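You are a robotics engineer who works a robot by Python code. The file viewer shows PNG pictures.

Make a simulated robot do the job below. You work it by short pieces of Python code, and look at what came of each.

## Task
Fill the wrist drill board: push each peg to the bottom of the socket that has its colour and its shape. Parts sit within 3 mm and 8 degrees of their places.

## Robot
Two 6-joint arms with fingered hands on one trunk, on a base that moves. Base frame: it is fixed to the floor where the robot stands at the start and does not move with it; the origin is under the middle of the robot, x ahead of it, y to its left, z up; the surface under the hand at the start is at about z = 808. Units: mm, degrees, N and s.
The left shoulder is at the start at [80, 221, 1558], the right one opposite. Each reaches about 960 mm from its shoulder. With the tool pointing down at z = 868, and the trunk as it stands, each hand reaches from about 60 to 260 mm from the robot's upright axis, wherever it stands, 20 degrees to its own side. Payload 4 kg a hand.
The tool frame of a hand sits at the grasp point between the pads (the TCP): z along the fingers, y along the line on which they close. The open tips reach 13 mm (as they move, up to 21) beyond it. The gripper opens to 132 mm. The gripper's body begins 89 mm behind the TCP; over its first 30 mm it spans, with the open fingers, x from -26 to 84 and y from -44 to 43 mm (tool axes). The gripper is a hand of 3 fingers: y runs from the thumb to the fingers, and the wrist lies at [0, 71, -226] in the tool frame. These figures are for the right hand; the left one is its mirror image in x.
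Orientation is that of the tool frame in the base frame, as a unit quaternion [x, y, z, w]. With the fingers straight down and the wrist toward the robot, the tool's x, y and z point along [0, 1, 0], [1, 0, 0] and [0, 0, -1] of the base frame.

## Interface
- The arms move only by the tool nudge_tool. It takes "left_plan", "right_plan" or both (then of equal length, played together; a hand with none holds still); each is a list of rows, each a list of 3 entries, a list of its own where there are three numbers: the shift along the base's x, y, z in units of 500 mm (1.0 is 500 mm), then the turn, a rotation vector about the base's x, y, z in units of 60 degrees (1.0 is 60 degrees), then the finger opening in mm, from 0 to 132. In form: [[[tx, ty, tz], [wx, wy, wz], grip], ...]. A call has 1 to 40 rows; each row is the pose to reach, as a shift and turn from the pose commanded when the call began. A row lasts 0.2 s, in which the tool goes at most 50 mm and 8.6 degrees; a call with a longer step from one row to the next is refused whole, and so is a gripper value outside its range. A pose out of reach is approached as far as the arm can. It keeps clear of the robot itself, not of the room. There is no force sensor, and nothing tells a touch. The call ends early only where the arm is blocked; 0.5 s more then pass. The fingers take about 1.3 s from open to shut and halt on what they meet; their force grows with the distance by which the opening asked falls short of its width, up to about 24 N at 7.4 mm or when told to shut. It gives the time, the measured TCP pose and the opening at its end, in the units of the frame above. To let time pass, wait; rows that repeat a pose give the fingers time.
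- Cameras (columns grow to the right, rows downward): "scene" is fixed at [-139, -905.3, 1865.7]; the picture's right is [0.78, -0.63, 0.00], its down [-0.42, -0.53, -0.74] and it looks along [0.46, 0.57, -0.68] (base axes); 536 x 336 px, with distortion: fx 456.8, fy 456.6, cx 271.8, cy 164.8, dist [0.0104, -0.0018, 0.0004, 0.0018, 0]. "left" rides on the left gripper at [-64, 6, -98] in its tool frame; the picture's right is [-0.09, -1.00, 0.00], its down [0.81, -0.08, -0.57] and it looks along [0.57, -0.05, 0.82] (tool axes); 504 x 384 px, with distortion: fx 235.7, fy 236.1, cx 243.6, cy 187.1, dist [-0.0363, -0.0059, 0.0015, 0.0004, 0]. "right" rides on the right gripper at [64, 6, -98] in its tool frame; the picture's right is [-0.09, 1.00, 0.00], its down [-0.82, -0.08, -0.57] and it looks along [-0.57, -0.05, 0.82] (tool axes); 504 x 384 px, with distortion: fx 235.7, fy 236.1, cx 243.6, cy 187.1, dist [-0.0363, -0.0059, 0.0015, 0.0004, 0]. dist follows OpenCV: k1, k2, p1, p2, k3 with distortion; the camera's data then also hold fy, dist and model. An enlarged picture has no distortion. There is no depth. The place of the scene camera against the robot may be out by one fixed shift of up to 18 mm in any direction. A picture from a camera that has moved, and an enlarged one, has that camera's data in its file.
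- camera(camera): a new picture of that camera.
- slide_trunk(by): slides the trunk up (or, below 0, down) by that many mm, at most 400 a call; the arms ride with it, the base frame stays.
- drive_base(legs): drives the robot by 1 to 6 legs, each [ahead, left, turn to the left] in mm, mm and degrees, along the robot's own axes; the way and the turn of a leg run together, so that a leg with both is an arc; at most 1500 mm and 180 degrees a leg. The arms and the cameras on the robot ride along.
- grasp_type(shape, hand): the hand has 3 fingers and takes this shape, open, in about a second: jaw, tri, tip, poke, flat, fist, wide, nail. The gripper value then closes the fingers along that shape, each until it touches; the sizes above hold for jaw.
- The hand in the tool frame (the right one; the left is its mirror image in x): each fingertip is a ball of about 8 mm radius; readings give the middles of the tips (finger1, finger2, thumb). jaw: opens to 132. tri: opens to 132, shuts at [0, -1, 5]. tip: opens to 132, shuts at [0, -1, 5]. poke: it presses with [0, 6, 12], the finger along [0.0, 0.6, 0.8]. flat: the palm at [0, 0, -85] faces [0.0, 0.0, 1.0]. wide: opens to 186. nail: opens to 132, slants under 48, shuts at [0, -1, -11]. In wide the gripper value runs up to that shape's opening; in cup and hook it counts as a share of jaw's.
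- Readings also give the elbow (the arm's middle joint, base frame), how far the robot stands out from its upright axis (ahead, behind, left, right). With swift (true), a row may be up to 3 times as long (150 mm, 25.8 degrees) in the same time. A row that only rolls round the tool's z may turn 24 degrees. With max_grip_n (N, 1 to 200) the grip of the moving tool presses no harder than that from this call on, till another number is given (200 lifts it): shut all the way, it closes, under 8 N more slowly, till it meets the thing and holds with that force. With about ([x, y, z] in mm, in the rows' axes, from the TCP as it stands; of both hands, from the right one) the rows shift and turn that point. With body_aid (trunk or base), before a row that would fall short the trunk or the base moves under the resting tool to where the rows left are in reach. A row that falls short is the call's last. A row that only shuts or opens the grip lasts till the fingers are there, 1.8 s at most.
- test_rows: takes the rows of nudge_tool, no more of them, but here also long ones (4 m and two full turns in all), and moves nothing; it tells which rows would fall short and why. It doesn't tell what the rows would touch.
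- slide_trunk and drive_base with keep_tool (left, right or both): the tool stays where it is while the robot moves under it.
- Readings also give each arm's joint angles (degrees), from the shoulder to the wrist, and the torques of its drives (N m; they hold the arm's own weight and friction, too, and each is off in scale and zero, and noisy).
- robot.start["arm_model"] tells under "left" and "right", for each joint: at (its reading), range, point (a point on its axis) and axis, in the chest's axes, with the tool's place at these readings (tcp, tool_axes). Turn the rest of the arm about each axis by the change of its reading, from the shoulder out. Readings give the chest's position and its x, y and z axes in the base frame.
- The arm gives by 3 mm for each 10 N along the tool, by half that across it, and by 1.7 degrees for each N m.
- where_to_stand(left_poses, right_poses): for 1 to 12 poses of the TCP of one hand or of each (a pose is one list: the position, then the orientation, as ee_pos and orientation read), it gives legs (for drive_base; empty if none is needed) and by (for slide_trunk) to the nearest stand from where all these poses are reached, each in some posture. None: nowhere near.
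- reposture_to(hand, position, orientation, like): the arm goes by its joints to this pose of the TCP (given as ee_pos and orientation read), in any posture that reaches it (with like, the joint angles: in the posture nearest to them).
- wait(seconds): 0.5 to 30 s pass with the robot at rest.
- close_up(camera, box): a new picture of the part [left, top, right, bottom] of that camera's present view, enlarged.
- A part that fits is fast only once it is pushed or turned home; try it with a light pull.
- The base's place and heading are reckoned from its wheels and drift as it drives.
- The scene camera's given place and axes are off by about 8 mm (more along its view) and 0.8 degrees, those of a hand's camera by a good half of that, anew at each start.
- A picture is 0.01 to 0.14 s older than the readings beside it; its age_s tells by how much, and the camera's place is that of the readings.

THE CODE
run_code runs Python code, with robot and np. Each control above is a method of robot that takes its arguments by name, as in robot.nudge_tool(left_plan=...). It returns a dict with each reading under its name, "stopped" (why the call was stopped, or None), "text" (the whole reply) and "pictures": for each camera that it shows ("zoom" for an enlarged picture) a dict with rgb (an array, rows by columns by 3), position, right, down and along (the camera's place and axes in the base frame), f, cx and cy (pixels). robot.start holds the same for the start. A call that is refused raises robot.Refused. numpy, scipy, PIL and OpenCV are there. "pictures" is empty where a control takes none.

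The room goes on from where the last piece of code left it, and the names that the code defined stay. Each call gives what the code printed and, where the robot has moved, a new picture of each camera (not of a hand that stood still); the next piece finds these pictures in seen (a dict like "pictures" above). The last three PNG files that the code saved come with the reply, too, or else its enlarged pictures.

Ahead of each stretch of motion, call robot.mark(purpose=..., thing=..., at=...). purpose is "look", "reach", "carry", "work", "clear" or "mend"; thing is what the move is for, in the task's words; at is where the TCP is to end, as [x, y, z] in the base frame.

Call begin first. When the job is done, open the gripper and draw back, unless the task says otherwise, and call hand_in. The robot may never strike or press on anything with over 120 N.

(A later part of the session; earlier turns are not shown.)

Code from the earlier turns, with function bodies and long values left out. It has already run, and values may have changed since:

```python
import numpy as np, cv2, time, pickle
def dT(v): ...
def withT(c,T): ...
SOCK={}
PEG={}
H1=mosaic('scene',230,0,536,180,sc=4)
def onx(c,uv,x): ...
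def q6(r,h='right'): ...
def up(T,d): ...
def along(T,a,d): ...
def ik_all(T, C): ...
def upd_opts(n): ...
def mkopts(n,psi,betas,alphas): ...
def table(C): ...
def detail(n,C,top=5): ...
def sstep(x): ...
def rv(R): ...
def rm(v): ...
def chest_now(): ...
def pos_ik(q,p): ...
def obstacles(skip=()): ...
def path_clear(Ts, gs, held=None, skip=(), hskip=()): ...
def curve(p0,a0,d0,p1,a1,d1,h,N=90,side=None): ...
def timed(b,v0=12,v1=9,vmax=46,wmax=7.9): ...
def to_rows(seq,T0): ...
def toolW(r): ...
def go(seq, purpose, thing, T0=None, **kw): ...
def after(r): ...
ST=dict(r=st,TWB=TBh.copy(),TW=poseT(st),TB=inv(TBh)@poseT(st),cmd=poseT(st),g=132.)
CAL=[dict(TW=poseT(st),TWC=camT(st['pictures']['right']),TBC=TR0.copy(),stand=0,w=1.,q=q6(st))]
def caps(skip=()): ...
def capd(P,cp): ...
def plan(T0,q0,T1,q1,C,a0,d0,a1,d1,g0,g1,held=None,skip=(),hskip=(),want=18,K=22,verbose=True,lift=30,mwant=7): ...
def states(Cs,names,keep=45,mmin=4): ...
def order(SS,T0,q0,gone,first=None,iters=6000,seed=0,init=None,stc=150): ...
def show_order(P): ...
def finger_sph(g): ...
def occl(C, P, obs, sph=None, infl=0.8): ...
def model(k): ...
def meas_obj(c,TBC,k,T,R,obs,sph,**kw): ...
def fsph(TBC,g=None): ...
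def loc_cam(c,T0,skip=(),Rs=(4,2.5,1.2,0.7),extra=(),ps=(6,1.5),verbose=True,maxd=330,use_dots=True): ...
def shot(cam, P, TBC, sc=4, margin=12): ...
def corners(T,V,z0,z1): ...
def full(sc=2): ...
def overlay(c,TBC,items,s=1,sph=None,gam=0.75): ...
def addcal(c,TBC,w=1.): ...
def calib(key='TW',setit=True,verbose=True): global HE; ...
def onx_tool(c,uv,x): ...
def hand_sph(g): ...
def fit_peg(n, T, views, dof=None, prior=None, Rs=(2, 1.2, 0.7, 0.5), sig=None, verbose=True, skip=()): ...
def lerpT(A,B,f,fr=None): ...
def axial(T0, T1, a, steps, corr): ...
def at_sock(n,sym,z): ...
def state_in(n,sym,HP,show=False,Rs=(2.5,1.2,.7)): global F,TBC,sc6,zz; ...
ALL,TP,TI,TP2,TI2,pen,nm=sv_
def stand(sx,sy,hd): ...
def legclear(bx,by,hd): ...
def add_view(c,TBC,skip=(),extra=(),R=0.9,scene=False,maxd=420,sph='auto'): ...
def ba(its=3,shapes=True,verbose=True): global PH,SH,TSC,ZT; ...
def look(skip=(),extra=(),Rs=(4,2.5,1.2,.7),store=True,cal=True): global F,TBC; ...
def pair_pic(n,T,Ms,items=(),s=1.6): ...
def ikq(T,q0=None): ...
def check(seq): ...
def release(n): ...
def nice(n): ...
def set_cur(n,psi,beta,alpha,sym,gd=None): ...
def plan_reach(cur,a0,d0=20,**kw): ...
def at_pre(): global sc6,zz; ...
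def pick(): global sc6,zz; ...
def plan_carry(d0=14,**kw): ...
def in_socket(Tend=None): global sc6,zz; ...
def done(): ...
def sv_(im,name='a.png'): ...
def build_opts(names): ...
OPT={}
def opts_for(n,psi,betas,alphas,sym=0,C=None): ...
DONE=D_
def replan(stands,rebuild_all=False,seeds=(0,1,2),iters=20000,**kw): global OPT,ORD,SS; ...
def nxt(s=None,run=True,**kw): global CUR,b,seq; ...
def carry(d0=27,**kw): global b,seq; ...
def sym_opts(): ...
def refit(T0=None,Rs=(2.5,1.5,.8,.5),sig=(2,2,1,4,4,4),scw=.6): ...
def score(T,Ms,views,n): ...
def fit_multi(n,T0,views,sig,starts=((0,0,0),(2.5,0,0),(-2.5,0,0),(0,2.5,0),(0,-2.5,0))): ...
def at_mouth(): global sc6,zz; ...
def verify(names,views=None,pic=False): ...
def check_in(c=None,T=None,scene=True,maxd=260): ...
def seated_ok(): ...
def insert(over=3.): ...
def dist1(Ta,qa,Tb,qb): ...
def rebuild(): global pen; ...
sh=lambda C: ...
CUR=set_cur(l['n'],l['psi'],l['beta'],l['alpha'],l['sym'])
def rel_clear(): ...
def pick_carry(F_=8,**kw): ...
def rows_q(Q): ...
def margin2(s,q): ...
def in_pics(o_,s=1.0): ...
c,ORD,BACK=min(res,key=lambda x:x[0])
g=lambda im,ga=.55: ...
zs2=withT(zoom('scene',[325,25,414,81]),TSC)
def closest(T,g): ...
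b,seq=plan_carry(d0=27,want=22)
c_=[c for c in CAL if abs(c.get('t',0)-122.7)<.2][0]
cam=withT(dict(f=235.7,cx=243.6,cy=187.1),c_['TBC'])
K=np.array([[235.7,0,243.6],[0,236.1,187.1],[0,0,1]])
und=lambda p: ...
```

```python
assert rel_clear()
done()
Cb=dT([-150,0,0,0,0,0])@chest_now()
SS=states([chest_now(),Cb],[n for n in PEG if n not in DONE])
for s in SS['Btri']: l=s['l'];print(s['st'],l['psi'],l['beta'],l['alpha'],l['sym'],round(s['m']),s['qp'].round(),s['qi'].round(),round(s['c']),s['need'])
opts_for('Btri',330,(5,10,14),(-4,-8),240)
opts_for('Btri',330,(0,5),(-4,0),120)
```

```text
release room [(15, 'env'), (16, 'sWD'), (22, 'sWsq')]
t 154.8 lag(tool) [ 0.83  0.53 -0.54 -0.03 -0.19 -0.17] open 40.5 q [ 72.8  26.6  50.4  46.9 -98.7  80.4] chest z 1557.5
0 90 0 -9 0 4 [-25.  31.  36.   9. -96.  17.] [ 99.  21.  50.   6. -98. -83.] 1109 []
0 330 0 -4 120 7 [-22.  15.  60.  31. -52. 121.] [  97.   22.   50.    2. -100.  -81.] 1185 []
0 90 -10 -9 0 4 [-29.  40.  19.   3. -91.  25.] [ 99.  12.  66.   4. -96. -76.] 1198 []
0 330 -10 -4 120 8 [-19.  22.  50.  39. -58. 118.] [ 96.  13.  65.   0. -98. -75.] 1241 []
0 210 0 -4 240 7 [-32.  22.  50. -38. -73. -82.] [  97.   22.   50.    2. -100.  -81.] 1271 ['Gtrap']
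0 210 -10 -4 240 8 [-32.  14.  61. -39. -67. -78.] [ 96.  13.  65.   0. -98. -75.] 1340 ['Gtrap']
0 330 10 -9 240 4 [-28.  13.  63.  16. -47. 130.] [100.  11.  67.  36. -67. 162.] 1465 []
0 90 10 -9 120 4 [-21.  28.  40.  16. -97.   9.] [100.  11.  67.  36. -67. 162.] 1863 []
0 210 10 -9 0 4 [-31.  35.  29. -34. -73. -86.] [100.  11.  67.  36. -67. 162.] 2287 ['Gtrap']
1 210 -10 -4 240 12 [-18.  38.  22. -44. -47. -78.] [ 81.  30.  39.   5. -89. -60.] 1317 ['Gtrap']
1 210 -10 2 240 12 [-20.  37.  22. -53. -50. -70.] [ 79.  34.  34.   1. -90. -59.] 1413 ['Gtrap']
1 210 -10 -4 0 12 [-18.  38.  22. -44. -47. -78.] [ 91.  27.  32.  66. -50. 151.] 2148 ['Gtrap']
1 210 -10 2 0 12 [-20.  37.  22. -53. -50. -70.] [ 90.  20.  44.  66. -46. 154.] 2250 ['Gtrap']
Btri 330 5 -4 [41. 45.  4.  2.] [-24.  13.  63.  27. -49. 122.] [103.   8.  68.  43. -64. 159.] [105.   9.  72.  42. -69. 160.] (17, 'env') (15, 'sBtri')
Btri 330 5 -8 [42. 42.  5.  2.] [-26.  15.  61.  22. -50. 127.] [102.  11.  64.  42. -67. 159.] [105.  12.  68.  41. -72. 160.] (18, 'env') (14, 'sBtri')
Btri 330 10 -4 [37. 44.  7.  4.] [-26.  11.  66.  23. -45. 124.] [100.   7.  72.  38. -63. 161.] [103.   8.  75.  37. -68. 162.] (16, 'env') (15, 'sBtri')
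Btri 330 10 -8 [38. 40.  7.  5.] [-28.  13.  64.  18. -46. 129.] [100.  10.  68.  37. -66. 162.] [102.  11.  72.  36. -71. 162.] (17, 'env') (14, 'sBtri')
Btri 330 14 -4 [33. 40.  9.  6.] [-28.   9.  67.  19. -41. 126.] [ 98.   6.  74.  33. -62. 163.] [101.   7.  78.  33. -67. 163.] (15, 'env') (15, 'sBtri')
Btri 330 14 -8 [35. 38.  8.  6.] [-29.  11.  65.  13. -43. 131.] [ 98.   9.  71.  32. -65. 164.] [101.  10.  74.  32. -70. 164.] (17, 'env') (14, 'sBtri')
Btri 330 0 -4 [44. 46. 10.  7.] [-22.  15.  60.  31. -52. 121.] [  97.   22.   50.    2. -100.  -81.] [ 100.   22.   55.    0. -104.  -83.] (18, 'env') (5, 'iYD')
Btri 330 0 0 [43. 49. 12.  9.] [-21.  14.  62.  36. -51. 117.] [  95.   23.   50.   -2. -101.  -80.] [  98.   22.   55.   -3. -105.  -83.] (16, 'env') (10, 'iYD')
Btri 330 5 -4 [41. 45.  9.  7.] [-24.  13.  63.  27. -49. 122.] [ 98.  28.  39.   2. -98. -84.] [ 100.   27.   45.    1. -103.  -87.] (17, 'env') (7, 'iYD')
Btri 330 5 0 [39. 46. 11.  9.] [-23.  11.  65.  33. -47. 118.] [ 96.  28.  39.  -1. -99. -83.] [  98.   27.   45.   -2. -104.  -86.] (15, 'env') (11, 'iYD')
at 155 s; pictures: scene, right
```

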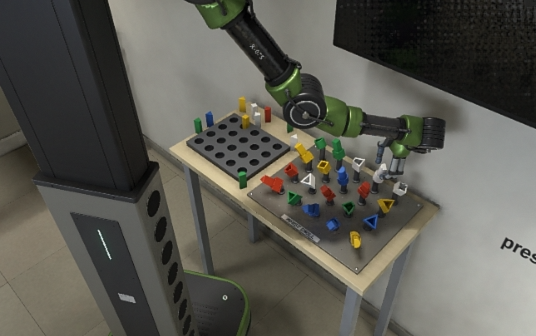

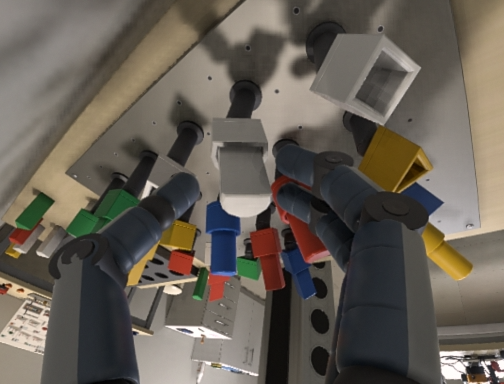

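```python
def replan2(mmin=6,seeds=(0,1,2),first=None):
    global SS,ORD
    Cn=chest_now(); Cb=dT([-150,0,0,0,0,0])@Cn; rem=[n for n in PEG if n not in DONE]
    for n in list(OPT):
        if n in DONE: del OPT[n]
    rebuild(); SS=states([Cn,Cb],rem,mmin=mmin); L=[]
    for l in ALL:
        if l['n']!='Gtri': continue
        qp,mp=ik_all(np.array([l['Tp'],up(l['Tp'],50)]),Cn); qi,mi=ik_all(np.array([l['Ti'],along(l['Ti'],SOCK['Gtri'][:3,2],38)]),Cb); m=min(mp[:,0].min(),mi[:,0].min())
        if m>4: L.append(dict(l=l,st=.5,qp=qp[0,0],qi=qi[0,0],m=m,c=dist1(l['Tp'][None],qp[:1,0],l['Ti'][None],qi[:1,0])[0,0]+16*abs(l['alpha']+4)+12*max(0,10-m),need=[],forb=[]))
    SS['Gtri']=L; print({n:len(v) for n,v in SS.items()})
    c,ORD=min((order(SS,ST['TB'],q6(ST['r']),list(DONE),iters=10000,seed=s,stc=0,first=first) for s in seeds),key=lambda x:x[0]);print(c);show_order(ORD)
for psi in (210,330): OPT['Btri']+=mkopts('Btri',psi,[0],[-1])
upd_opts('Btri')
replan2(5.5)
```

```text
{'Ytri': 2, 'Wsq': 7, 'Rtrap': 2, 'Wtrap': 4, 'Gtri': 2, 'Wtri': 14, 'GD': 5, 'Gtrap': 5, 'Btri': 8, 'Ysq': 42}
15405.360199185361
Ysq st 0 psi 0 b 0 a -4 sym 0 m 7 [ -5   9  70  34 -61 112] [ 44 -18 105  24 -80  62] env 19 76 [] []
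Wtrap st 0 psi 90 b 0 a -4 sym 0 m 23 [  1  22  50  36 -81  71] [  45    1   89  -33  -74 -106] env 14 9 ['Rtri', 'Ysq'] []
Ytri st 0 psi 210 b -10 a -4 sym 0 m 7 [-17  35  28 -43 -55 -73] [  93   14   63   30  -61 -165] env 22 68 [] []
Wsq st 0 psi 180 b 0 a -4 sym 0 m 7 [-13  28  40 -39 -60 -94] [  78   29   48   14  -62 -164] env 18 30 [] []
Rtrap st 0 psi 270 b 0 a -4 sym 0 m 17 [ -8  31  35 -38 -72 -73] [ -2 -25 103  -7 -83  72] env 13 47 ['Wsq'] []
Btri st 0 psi 330 b 0 a -1 sym 120 m 8 [-21  14  61  35 -51 118] [  96   22   50   -1 -100  -80] env 17 52 [] []
Gtri st 0.5 psi 210 b -10 a -4 sym 0 m 8 [  0  22  50 -33 -90 -41] [ 13 -24  86 -67 -70   4] env 15 42 [] []
GD st 1 psi 90 b -10 a -9 sym 0 m 9 [  2 -11  90 -27 -98 -37] [ 21  28  51  -6 -57 148] env 18 25 [] []
Wtri st 1 psi 330 b 0 a -4 sym 0 m 7 [ 25  33  31  41 -59  88] [ 43 -16  95  40 -47  70] env 19 64 [] []
Gtrap st 1 psi 90 b 0 a -4 sym 0 m 8 [-14  29  39  36 -47 112] [  75   14   66   13 -100  -36] env 18 57 [] []
at 155 s; pictures: none, as the robot has not moved
```

```python
im=nxt(want=20)
if im is not None: sv_(im)
```

```text
plan L 604 (direct 543) rot 39 (direct 36) margin 9 minJ6 66 reach 0.0 low [(19.0, 'iGsq', 42), (19.4, 'env', 12), (20.6, 'iWD', 12)] ends [(5.8, 'iWD'), (12.9, 'pYsq'), (14.9, 'env')] q1 [ -4.94   7.45  77.33  32.07 -65.89 115.9 ]
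Ysq 17 rows ok
t 158.7 lag(tool) [ 1.47 -0.96  0.16 -0.15 -0.42  0.31] open 26.8 q [ -5.    7.3  77.6  31.9 -66.  116.4] chest z 1557.0
loc: dots 2 objs 6 n 101 med 0.08 in 1.00 d(tool) [-0.7   0.73  0.06  0.02 -0.01 -0.08]
peg Ysq n [37, 24] med 0.04 moved [ 0.13  0.04 -0.03  0.   -0.   -0.55] sd [0.04 0.12 0.21 0.33]
tool vs target [ 0.18 -1.44  0.43 -0.13 -0.17 -0.25]
clear [(10.5, 'pWtrap'), (18.9, 'env'), (50.0, 'pWsq')]
at 159 s; pictures: scene, right, a.png
```

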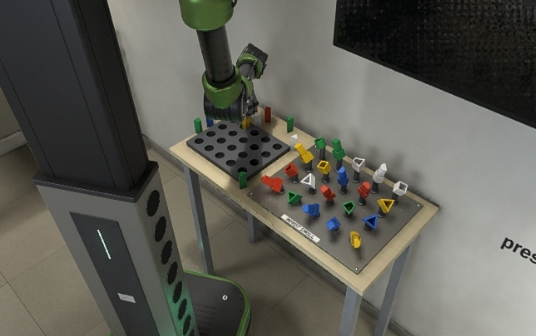

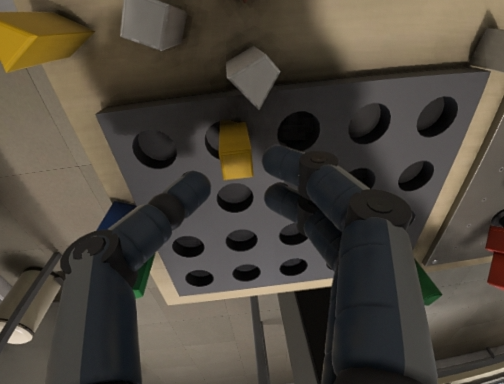

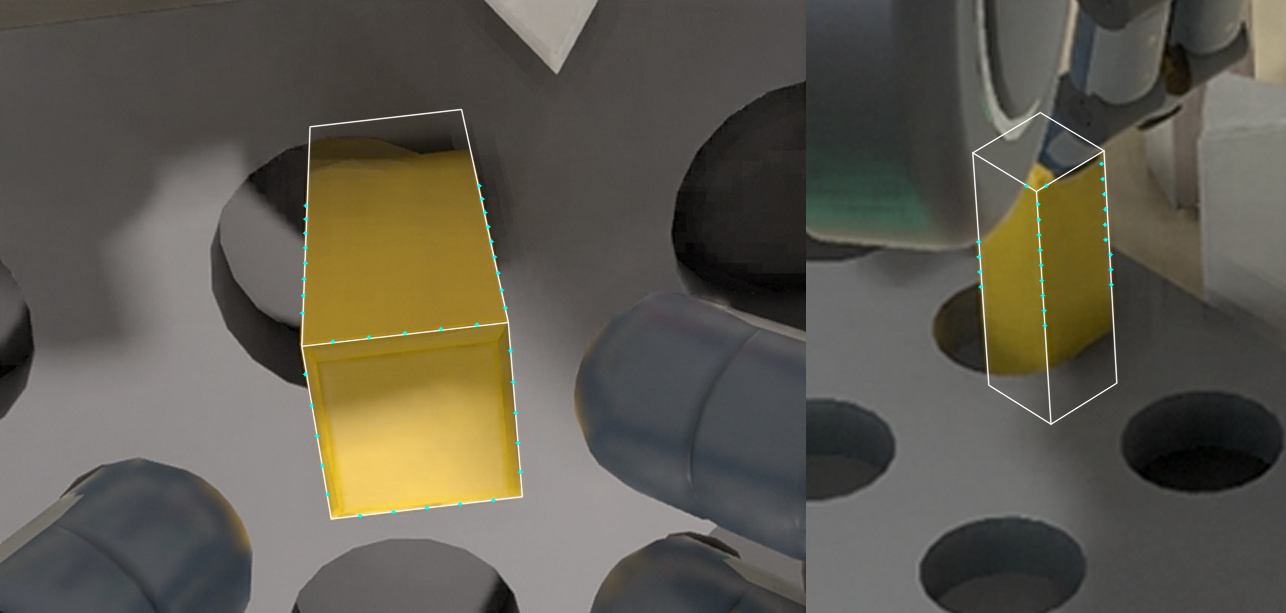

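```python
print(CUR['n'], DONE)
sv_(pick(7))
```

```text
Ysq {'YD': array([[  -0.41,    0.68,   -0.6 , -102.7 ],
       [  -0.48,   -0.72,   -0.5 , -151.4 ],
       [  -0.77,    0.08,    0.63,   26.19],
       [   0.  ,    0.  ,    0.  ,    1.  ]]), 'Ytrap': array([[  0.19,  -0.94,  -0.27,  38.85],
       [  0.87,   0.04,   0.5 , 143.47],
       [ -0.46,  -0.33,   0.82,  50.18],
       [  0.  ,   0.  ,   0.  ,   1.  ]]), 'Gsq': array([[  0.99,   0.14,  -0.09, 109.97],
       [ -0.11,   0.96,   0.26,  69.26],
       [  0.12,  -0.24,   0.96,  62.55],
       [  0.  ,   0.  ,   0.  ,   1.  ]]), 'Bsq': array([[  -0.73,   -0.12,   -0.67, -100.63],
       [   0.38,   -0.89,   -0.26,  -79.28],
       [  -0.57,   -0.44,    0.7 ,   26.28],
       [   0.  ,    0.  ,    0.  ,    1.  ]]), 'BD': array([[-0.95,  0.07, -0.31, 39.56],
       [-0.08, -1.  , -0.  , -1.99],
       [-0.31,  0.02,  0.95, 50.59],
       [ 0.  ,  0.  ,  0.  ,  1.  ]]), 'Btrap': array([[  -0.53,   -0.49,   -0.69, -101.18],
       [   0.68,   -0.73,    0.  ,   -5.78],
       [  -0.51,   -0.47,    0.72,   25.94],
       [   0.  ,    0.  ,    0.  ,    1.  ]]), 'RD': array([[ -0.09,   0.95,  -0.3 ,  36.97],
       [ -0.95,  -0.17,  -0.25, -78.82],
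       [ -0.29,   0.26,   0.92,  49.75],
       [  0.  ,   0.  ,   0.  ,   1.  ]]), 'Rtri': array([[  -0.42,    0.68,   -0.6 , -100.6 ],
       [  -0.86,   -0.09,    0.5 ,  143.37],
       [   0.28,    0.73,    0.62,   26.27],
       [   0.  ,    0.  ,    0.  ,    1.  ]]), 'Rsq': array([[ -0.25,   0.82,  -0.52, -30.57],
       [ -0.96,  -0.29,   0.  ,  -5.04],
       [ -0.15,   0.5 ,   0.86,  38.72],
       [  0.  ,   0.  ,   0.  ,   1.  ]]), 'WD': array([[  0.66,  -0.75,  -0.09, 112.1 ],
       [  0.71,   0.65,  -0.25, -81.21],
       [  0.25,   0.1 ,   0.96,  62.3 ],
       [  0.  ,   0.  ,   0.  ,   1.  ]])}
t 161.1 lag(tool) [ 0.38  1.37  1.84 -0.08 -0.23 -0.03] open 14.7 q [ -4.7   8.3  70.4  33.9 -60.6 112.1] chest z 1557.0
[[11.9, 14.9, 5.2], [-12.2, 15.2, 5.6], [0.0, -16.2, 4.1]] w 18.4
loc: dots 1 objs 3 n 59 med 0.08 in 1.00 d(tool) [ 0.22 -0.88 -0.71  0.07 -0.03  0.01]
tool vs target [-0.1   0.76  0.9   0.15  0.17 -0.25]
peg Ysq n [32, 16] med 0.03 moved [ 0.62 -0.42  0.21 -0.62  1.06  0.58] sd [0.1  0.16 0.15 0.37 0.23 0.44]
in hand [-0.49  0.25 -1.04  0.91 -0.74 -0.36]
at 161 s; pictures: scene, right, a.png
```

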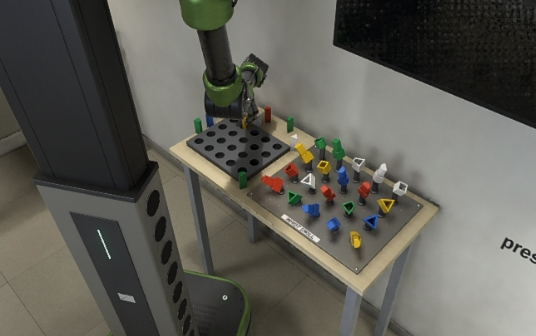

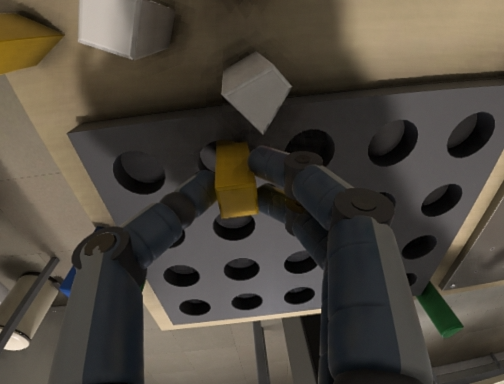

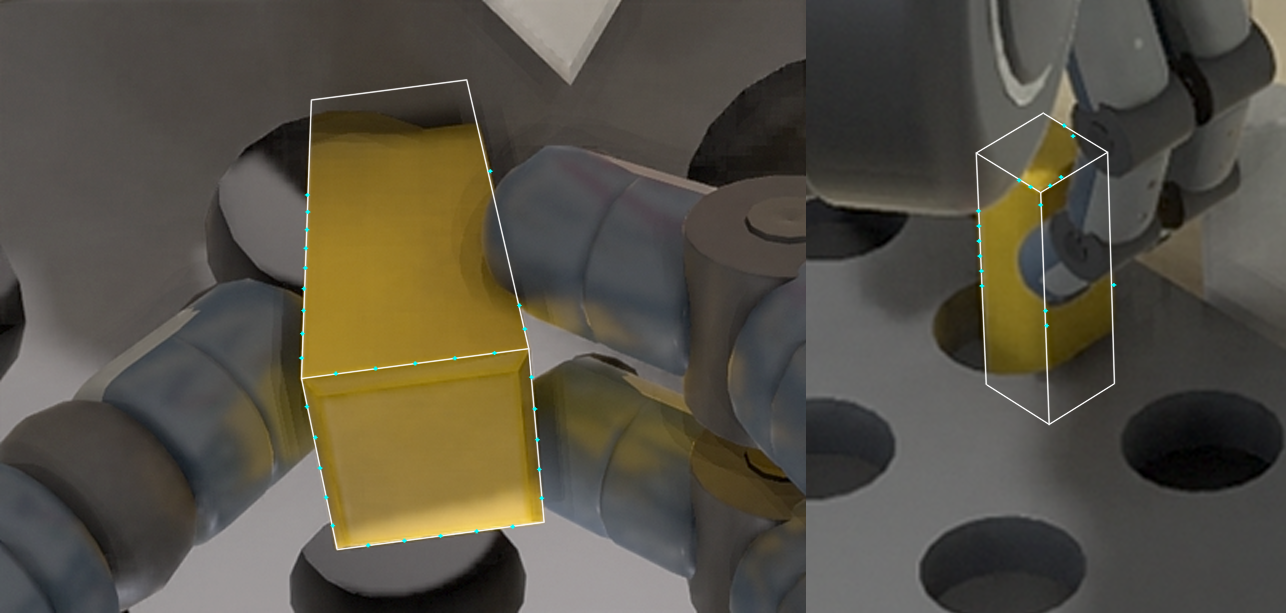

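```python
im=carry()
if im is not None: sv_(im)
```

```text
margins 7 9
plan L 413 (direct 369) rot 30 (direct 25) margin 7 minJ6 61 reach 0.0 low [(14.2, 'hsYtrap', 78), (18.5, 'henv', 12), (19.1, 'hiYtrap', 76)] ends [(-9.8, 'henv'), (8.6, 'pWtrap'), (9.0, 'hsYsq')] q1 [ 43.16 -20.7  111.62  23.4  -82.5   64.42]
13 rows ok
t 164.3 lag(tool) [-0.29 -2.51  0.29 -0.11 -0.08 -0.01] open 14.0 q [ 42.5 -20.8 111.6  23.2 -82.1  65.1] chest z 1557.0
loc: dots 24 objs 20 n 426 med 0.10 in 0.91 d(tool) [ 0.26  0.87  0.2   0.09 -0.19  0.11]
peg Ysq n [49, 50] med 0.07 moved [-0.   -0.02 -0.01  0.04 -0.   -0.02] sd [0.05 0.08 0.12 0.15 0.11 0.35]
scores [45, 45, 45, 45, 45, 44] moved [ 0.39  0.23 -0.29  0.09  0.28 -0.19]
peg in socket [-1.6   0.07  9.51  0.11  0.33 -0.38]
at 164 s; pictures: scene, right, a.png
```

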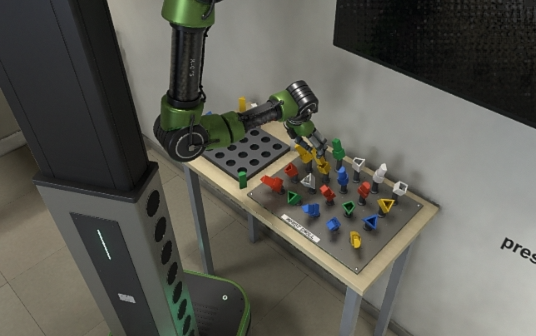

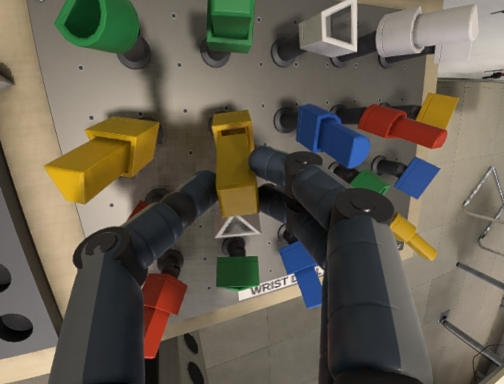

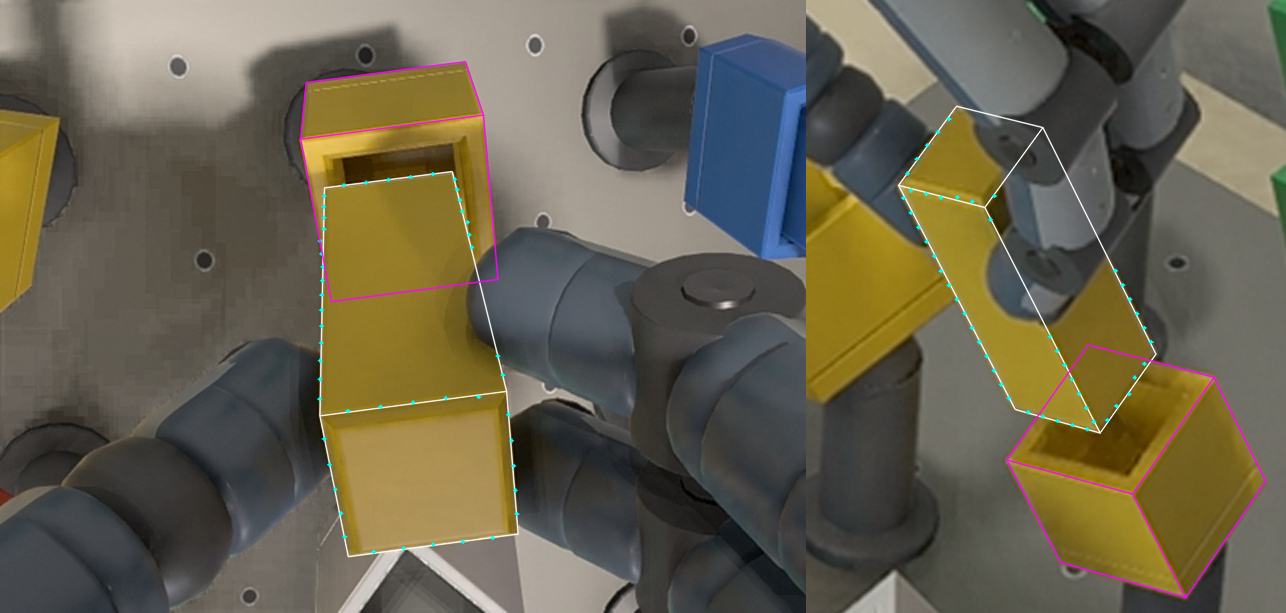

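```python
sv_(insert())
```

```text
t 166.0 lag(tool) [ 0.78  1.01 -2.3   0.07 -0.32  0.07] open 13.7 q [ 44.  -18.  104.7  23.3 -79.3  61.8] chest z 1557.5
dtq [ 1.42  3.79  0.02 -0.32 -0.35  0.51 -0.16] give [ 1.07  3.52 -2.58]
loc: dots 22 objs 21 n 389 med 0.08 in 0.92 d(tool) [ 0.06 -1.37  0.07  0.02 -0.04 -0.1 ]
tool vs target [ 0.87  1.26 -2.68  0.1  -0.1  -0.14]
peg Ysq n [32, 22] med 0.04 moved [-0.62 -0.26  0.43 -0.78  0.69  0.08] sd [0.1  0.16 0.13 0.37 0.21 0.41]
PEG IN SOCKET [ -0.05   0.07 -22.77  -0.9    0.79   0.21]
at 166 s; pictures: scene, right, a.png
```

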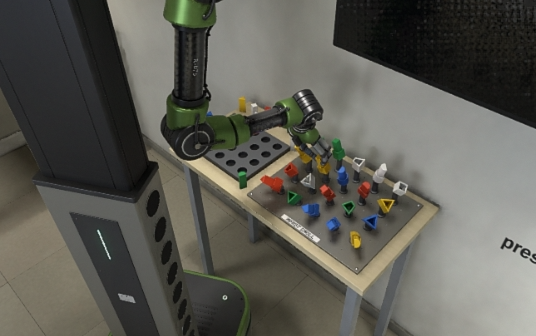

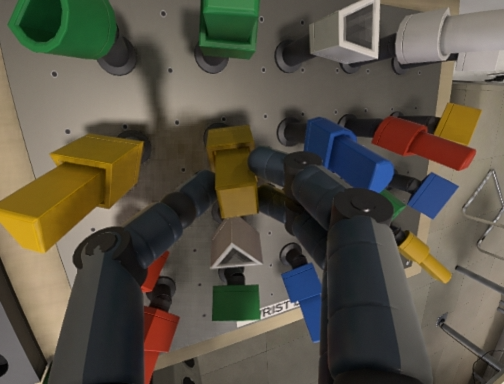

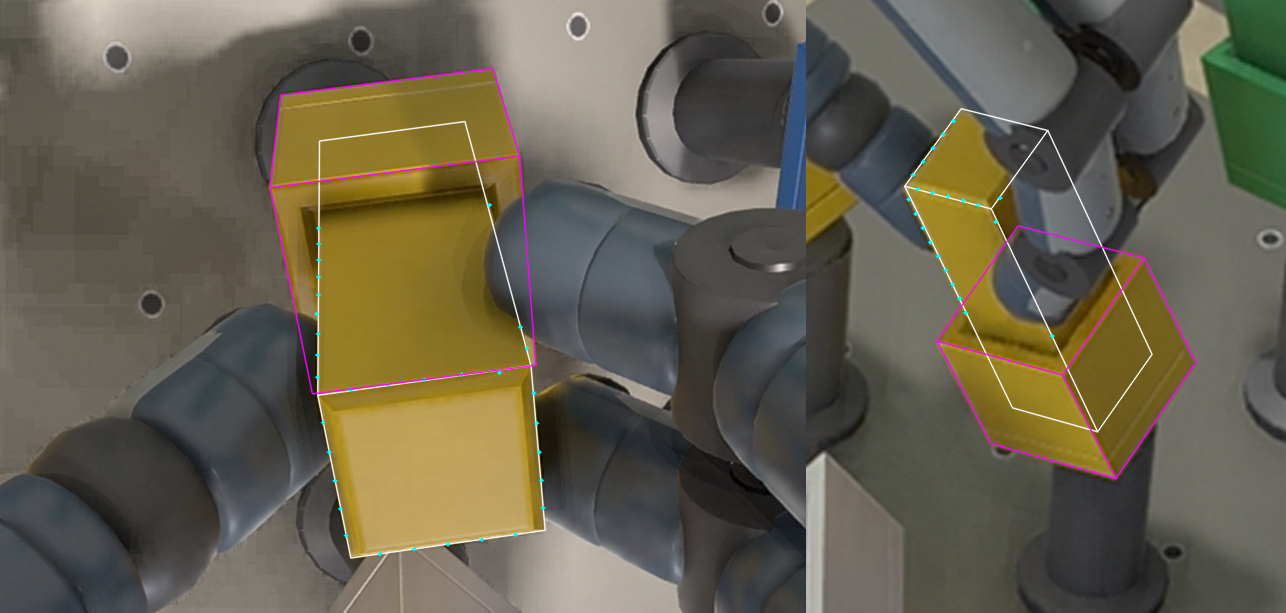

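```python
assert rel_clear(); done()
im=nxt()
if im is not None: sv_(im)
```

```text
release room [(13, 'sYsq'), (16, 'iYtrap'), (19, 'sYtrap')]
t 167.1 lag(tool) [ 1.37 -0.02 -0.94 -0.07 -0.2   0.05] open 33.0 q [ 44.1 -18.  104.5  23.3 -79.1  61.7] chest z 1557.4
plan L 405 (direct 361) rot 42 (direct 42) margin 8 minJ6 79 reach 0.0 low [(18.3, 'iYtrap', 22), (19.4, 'iYsq', 12), (22.5, 'pWtrap', 88)] ends [(4.6, 'iYsq'), (11.7, 'sYsq'), (13.4, 'pWtrap')] q1 [  0.69  19.01  60.67  35.51 -87.8   75.45]
Wtrap 13 rows ok
t 170.3 lag(tool) [ 0.51 -0.26 -1.41 -0.22 -0.14 -0.01] open 28.8 q [  0.6  18.7  61.4  35.4 -87.8  75.5] chest z 1558.0
loc: dots 5 objs 6 n 134 med 0.07 in 0.91 d(tool) [ 0.12 -0.09  0.49  0.12  0.05  0.01]
peg Wtrap n [46, 47] med 0.06 moved [ 0.04  0.09  0.   -0.   -0.   -1.15] sd [0.1  0.04 0.44]
tool vs target [-0.48 -0.77  0.35 -0.03  0.18 -1.17]
clear [(7.2, 'pRtrap'), (14.0, 'env'), (32.2, 'pWsq')]
at 170 s; pictures: scene, right, a.png
```

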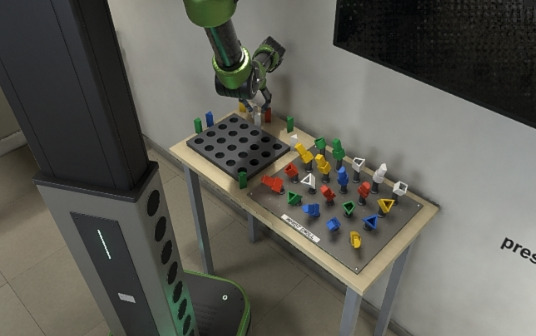

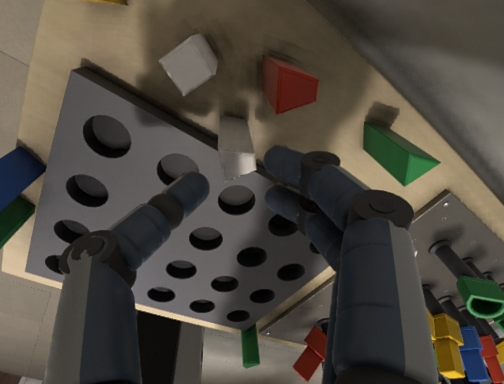

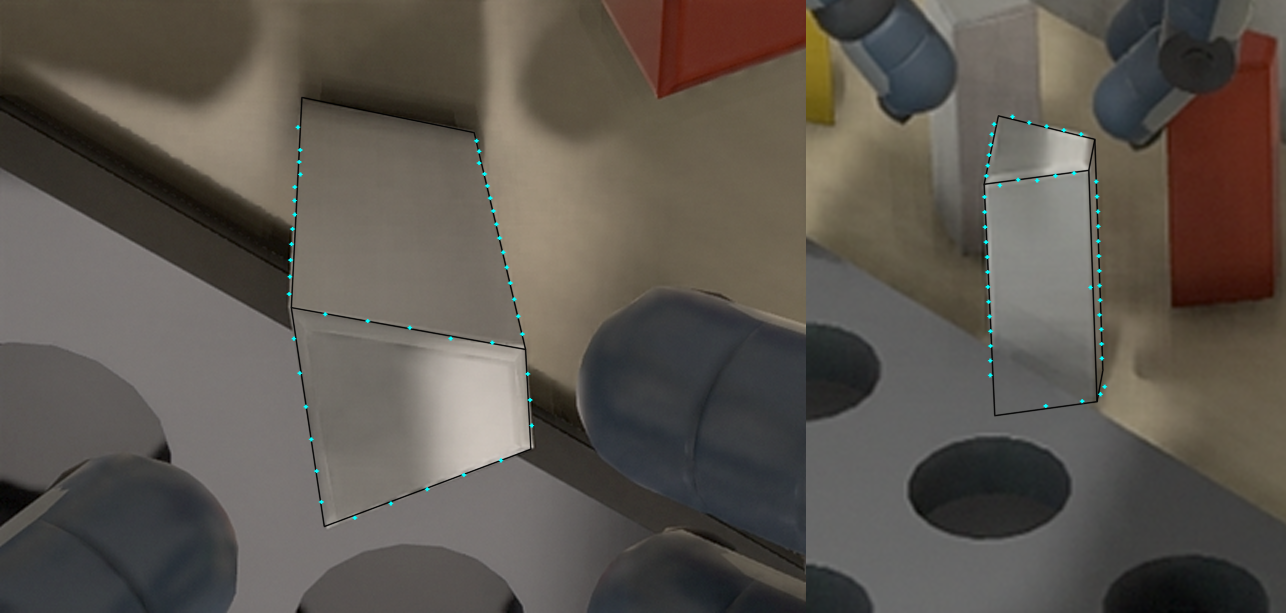

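```python
sv_(pick(10))
```

```text
t 172.8 lag(tool) [ 0.86  0.81  1.07 -0.25  0.01 -0.16] open 15.0 q [  0.7  21.3  51.2  35.9 -81.2  71.7] chest z 1558.0
[[12.3, 12.7, 5.5], [-12.2, 14.0, 5.0], [0.1, -13.8, 3.0]] w 17.3
loc: dots 1 objs 4 n 102 med 0.06 in 0.94 d(tool) [-0.64 -0.56 -0.08  0.02  0.08 -0.06]
tool vs target [-0.39  0.63  1.9  -0.14  0.22 -0.22]
peg Wtrap n [41, 40] med 0.05 moved [-0.11  1.75  1.18 -1.35  0.53  0.3 ] sd [0.1  0.05 0.14 0.11 0.15 0.29]
in hand [-0.11  1.71 -2.94  1.49  0.34 -0.04]
at 173 s; pictures: scene, right, a.png
```

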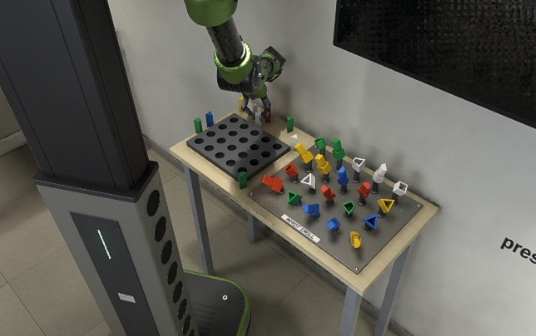

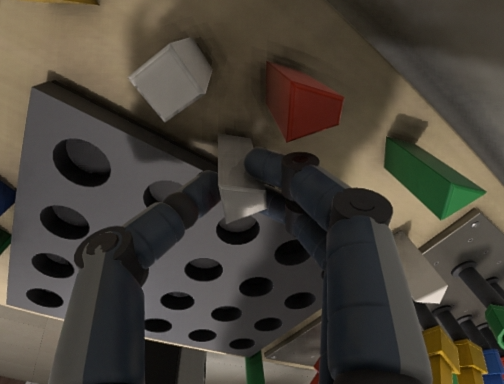

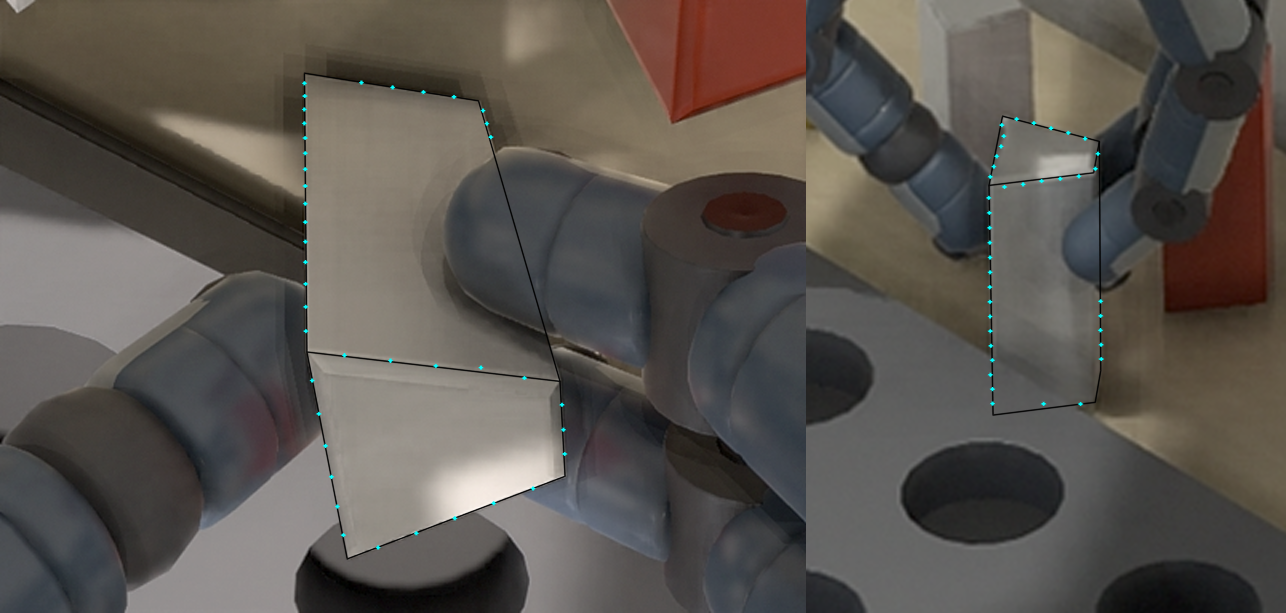

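```python
im=carry()
if im is not None: sv_(im)
```

```text
margins 29 29
plan L 497 (direct 452) rot 156 (direct 148) margin 7 minJ6 78 reach 0.0 low [(15.7, 'hsGD', 60), (16.1, 'henv', 12), (17.5, 'env', 88)] ends [(-0.5, 'henv'), (5.7, 'pRtrap'), (9.0, 'hsWtrap')] q1 [  46.78    1.12   95.04  -30.3   -78.03 -110.45]
22 rows ok
t 177.8 lag(tool) [-1.47  0.28 -0.16 -0.14 -0.03 -0.14] open 15.1 q [  46.6    0.9   95.3  -30.5  -78.  -110.2] chest z 1556.9
loc: dots 12 objs 14 n 261 med 0.08 in 0.95 d(tool) [ 0.93 -0.42  0.16  0.03 -0.07  0.  ]
peg Wtrap n [43, 50] med 0.04 moved [ 0.01  0.   -0.02  0.    0.    0.03] sd [0.13 0.05 0.19 0.09 0.14 0.34]
scores [48, 47, 47, 47, 47, 47] moved [ 0.22  0.58 -0.26 -0.53 -0.38  0.91]
peg in socket [ 1.05  0.06  9.76 -0.68 -0.57  0.8 ]
at 178 s; pictures: scene, right, a.png
```

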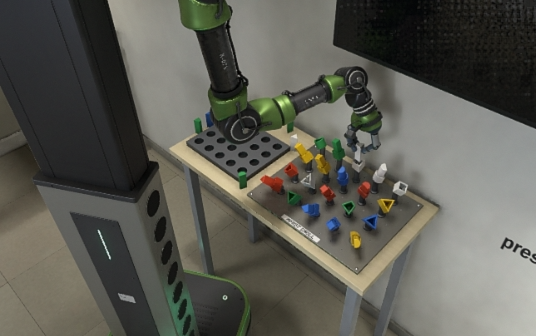

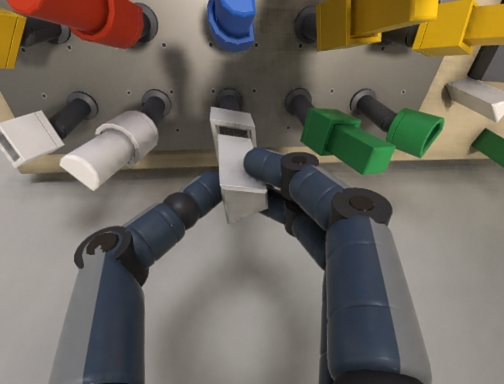

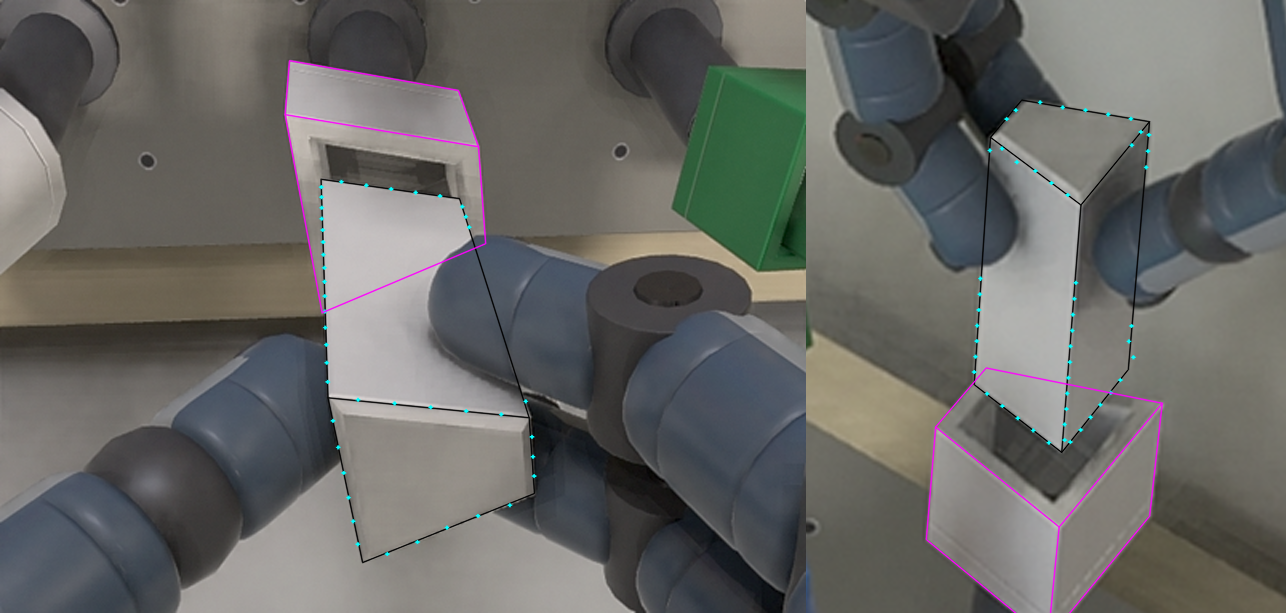

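```python
sv_(insert())
```

```text
t 179.5 lag(tool) [-0.55  0.1  -1.68  0.28 -0.13 -0.15] open 15.2 q [  46.6    2.1   88.5  -31.1  -74.1 -106.7] chest z 1557.2
dtq [ 0.02 -2.3   0.09 -1.13  0.47 -0.31  0.03] give [ 0.93 -0.18 -1.53]
loc: dots 11 objs 14 n 216 med 0.08 in 0.95 d(tool) [ 0.43  0.46 -0.66 -0.09 -0.02  0.03]
tool vs target [ 0.5   0.68 -2.35  0.3  -0.08  0.01]
peg Wtrap n [29, 26] med 0.05 moved [ 0.42 -0.16  0.71 -0.18 -1.07 -0.34] sd [0.33 0.16 0.26 0.34 0.6  0.4 ]
PEG IN SOCKET [  0.55  -0.07 -22.89  -0.47  -1.14  -0.35]
at 180 s; pictures: scene, right, a.png
```

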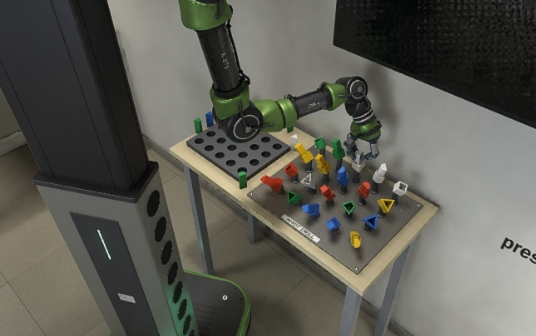

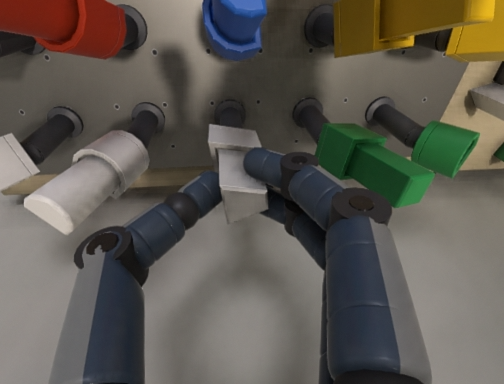

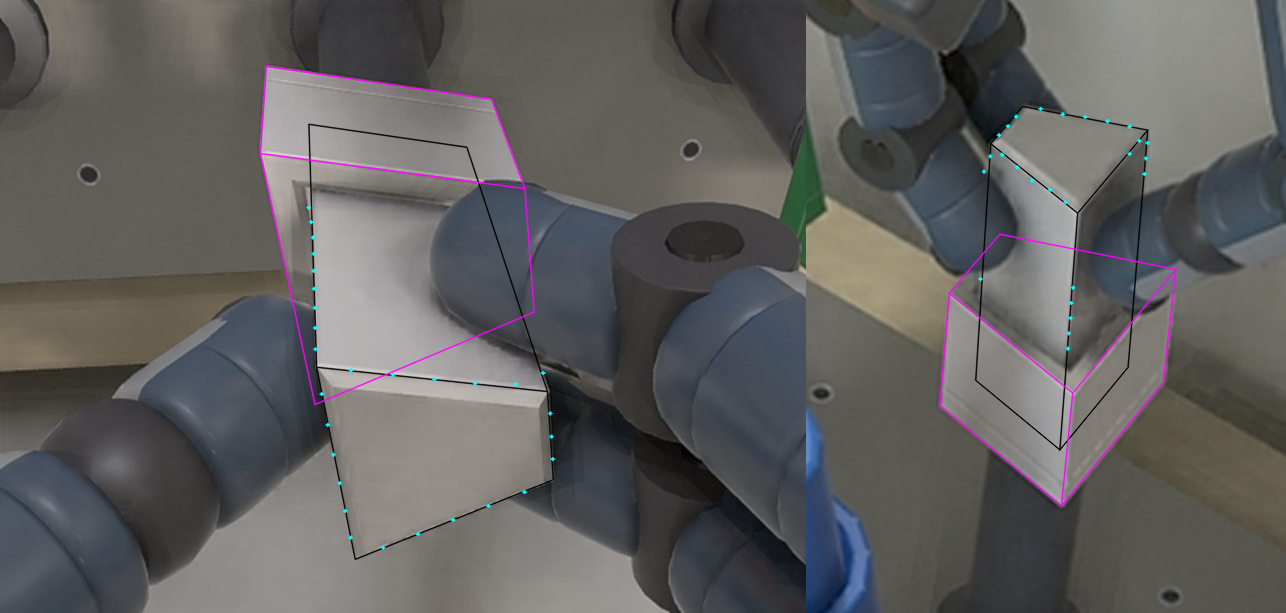

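```python
assert rel_clear(); done()
im=nxt()
if im is not None: sv_(im)
```

```text
release room [(12, 'sWtrap'), (16, 'env'), (21, 'iWD')]
t 180.8 lag(tool) [-0.61 -0.16 -0.39  0.27 -0.02 -0.14] open 34.2 q [  46.6    2.1   88.1  -31.2  -73.8 -106.6] chest z 1556.3
plan L 609 (direct 555) rot 53 (direct 51) margin 23 minJ6 64 reach 0.0 low [(17.2, 'iWtrap', 12), (17.4, 'env', 12), (25.3, 'iGsq', 28)] ends [(4.7, 'iWtrap'), (11.0, 'sWtrap'), (11.3, 'env')] q1 [-17.64  27.9   46.38 -38.43 -63.87 -81.39]
Ytri 17 rows ok
t 185.0 lag(tool) [ 0.21 -0.67  1.36 -0.25 -0.01 -0.08] open 26.8 q [-17.3  28.1  45.9 -38.  -63.5 -81.6] chest z 1557.3
loc: dots 0 objs 4 n 83 med 0.06 in 0.90 d(tool) [-1.07 -0.15 -0.26 -0.15  0.3   0.06]
peg Ytri n [56, 57] med 0.06 moved [-0.11 -0.05  0.   -0.    0.    0.75] sd [0.05 0.06 0.22]
tool vs target [-0.51 -0.31  1.44 -0.44  0.25  0.97]
clear [(23.9, 'env'), (31.2, 'pWsq')]
at 185 s; pictures: scene, right, a.png
```

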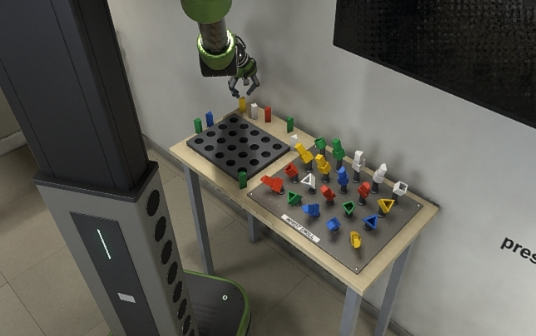

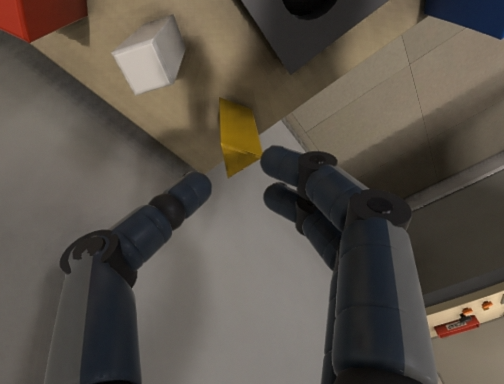

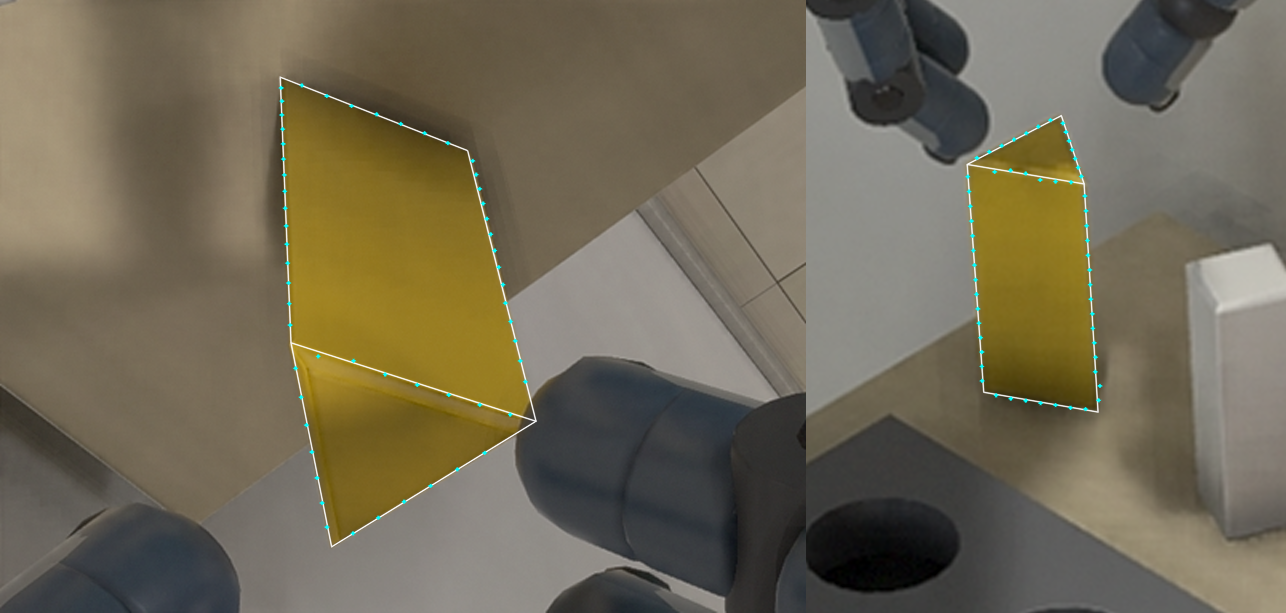

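```python
sv_(pick(10))
```

```text
t 188.2 lag(tool) [-0.12 -1.5   0.22 -0.04  0.02  0.31] open 6.2 q [-17.5  31.8  33.5 -42.  -56.4 -74.9] chest z 1557.3
[[11.7, 7.9, 4.8], [-12.1, 9.7, 5.6], [-0.7, -14.2, 4.2]] w 10.6
loc: dots 0 objs 1 n 41 med 0.04 in 1.00 d(tool) [-0.43  0.33  0.36 -0.08  0.54  0.27]
tool vs target [ 0.28 -0.46 -0.35  0.16  0.35  0.64]
peg Ytri n [48, 50] med 0.07 moved [ 1.61  0.22  0.58 -0.27 -0.04  1.13] sd [0.12 0.2  0.24 0.18 0.14 0.32]
in hand [-0.33 -1.05 -0.4  -0.45 -0.02 -1.71]
at 188 s; pictures: scene, right, a.png
```

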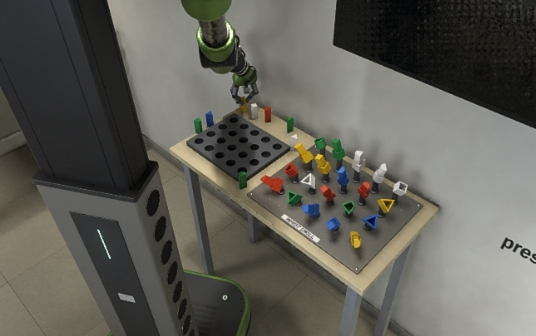

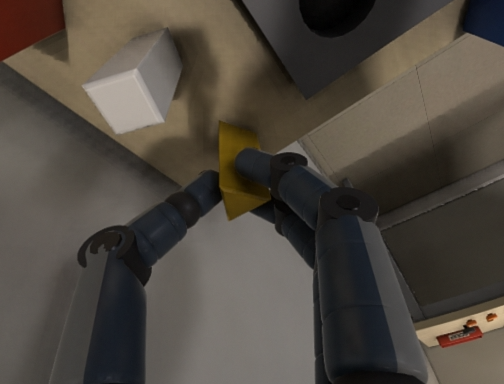

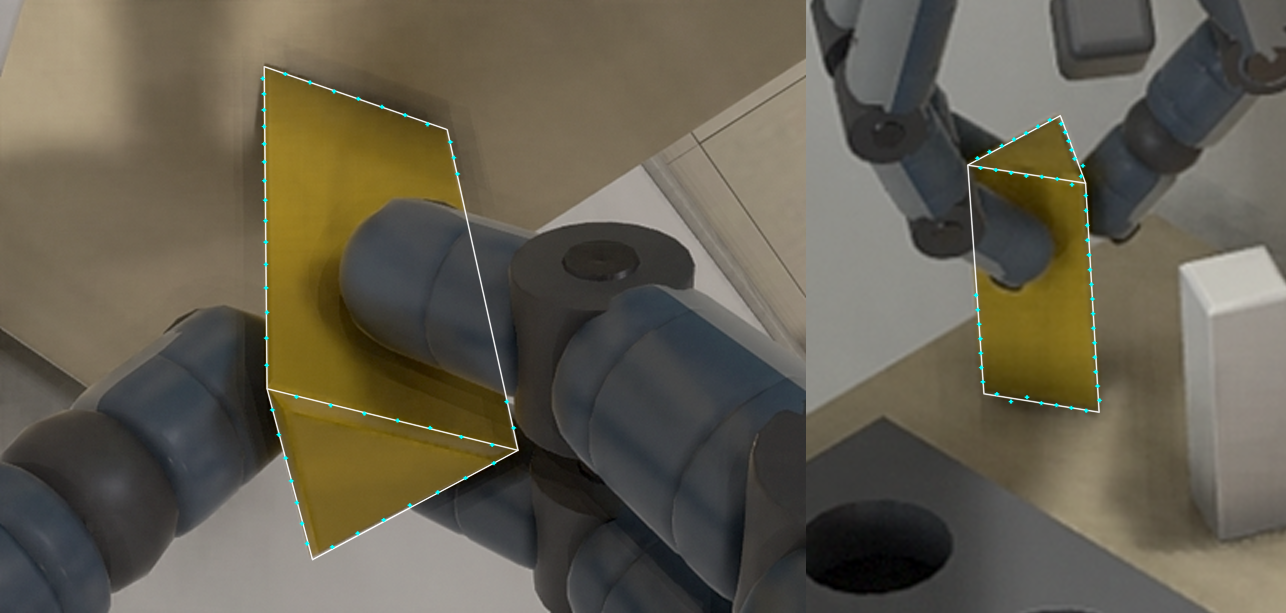

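```python
im=carry()
if im is not None: sv_(im)
```

```text
margins 8 7
plan L 816 (direct 753) rot 73 (direct 56) margin 8 minJ6 56 reach 0.0 low [(14.8, 'hsYtri', 88), (16.2, 'hiWD', 81), (16.3, 'hiWtrap', 73)] ends [(-0.9, 'henv'), (9.0, 'hsYtri'), (22.4, 'hpWsq')] q1 [  94.47   15.98   64.28   28.63  -64.46 -163.86]
22 rows ok
t 193.9 lag(tool) [-0.28 -1.71  0.42  0.09 -0.01 -0.03] open 7.0 q [  94.6   14.2   68.1   28.3  -65.4 -163.1] chest z 1556.5
loc: dots 9 objs 12 n 222 med 0.11 in 0.89 d(tool) [-0.05  1.25  0.9  -0.08 -0.1   0.09]
peg Ytri n [46, 21] med 0.04 moved [-0.    0.01 -0.01 -0.01 -0.   -0.01] sd [0.08 0.15 0.21 0.16 0.17 0.31]
scores [37, 37, 37, 36, 31, 30] moved [-0.22  0.06 -0.06  2.39  1.25 -0.53]
peg in socket [-1.47  2.15  8.62  3.16  1.43 -0.03]
at 194 s; pictures: scene, right, a.png
```

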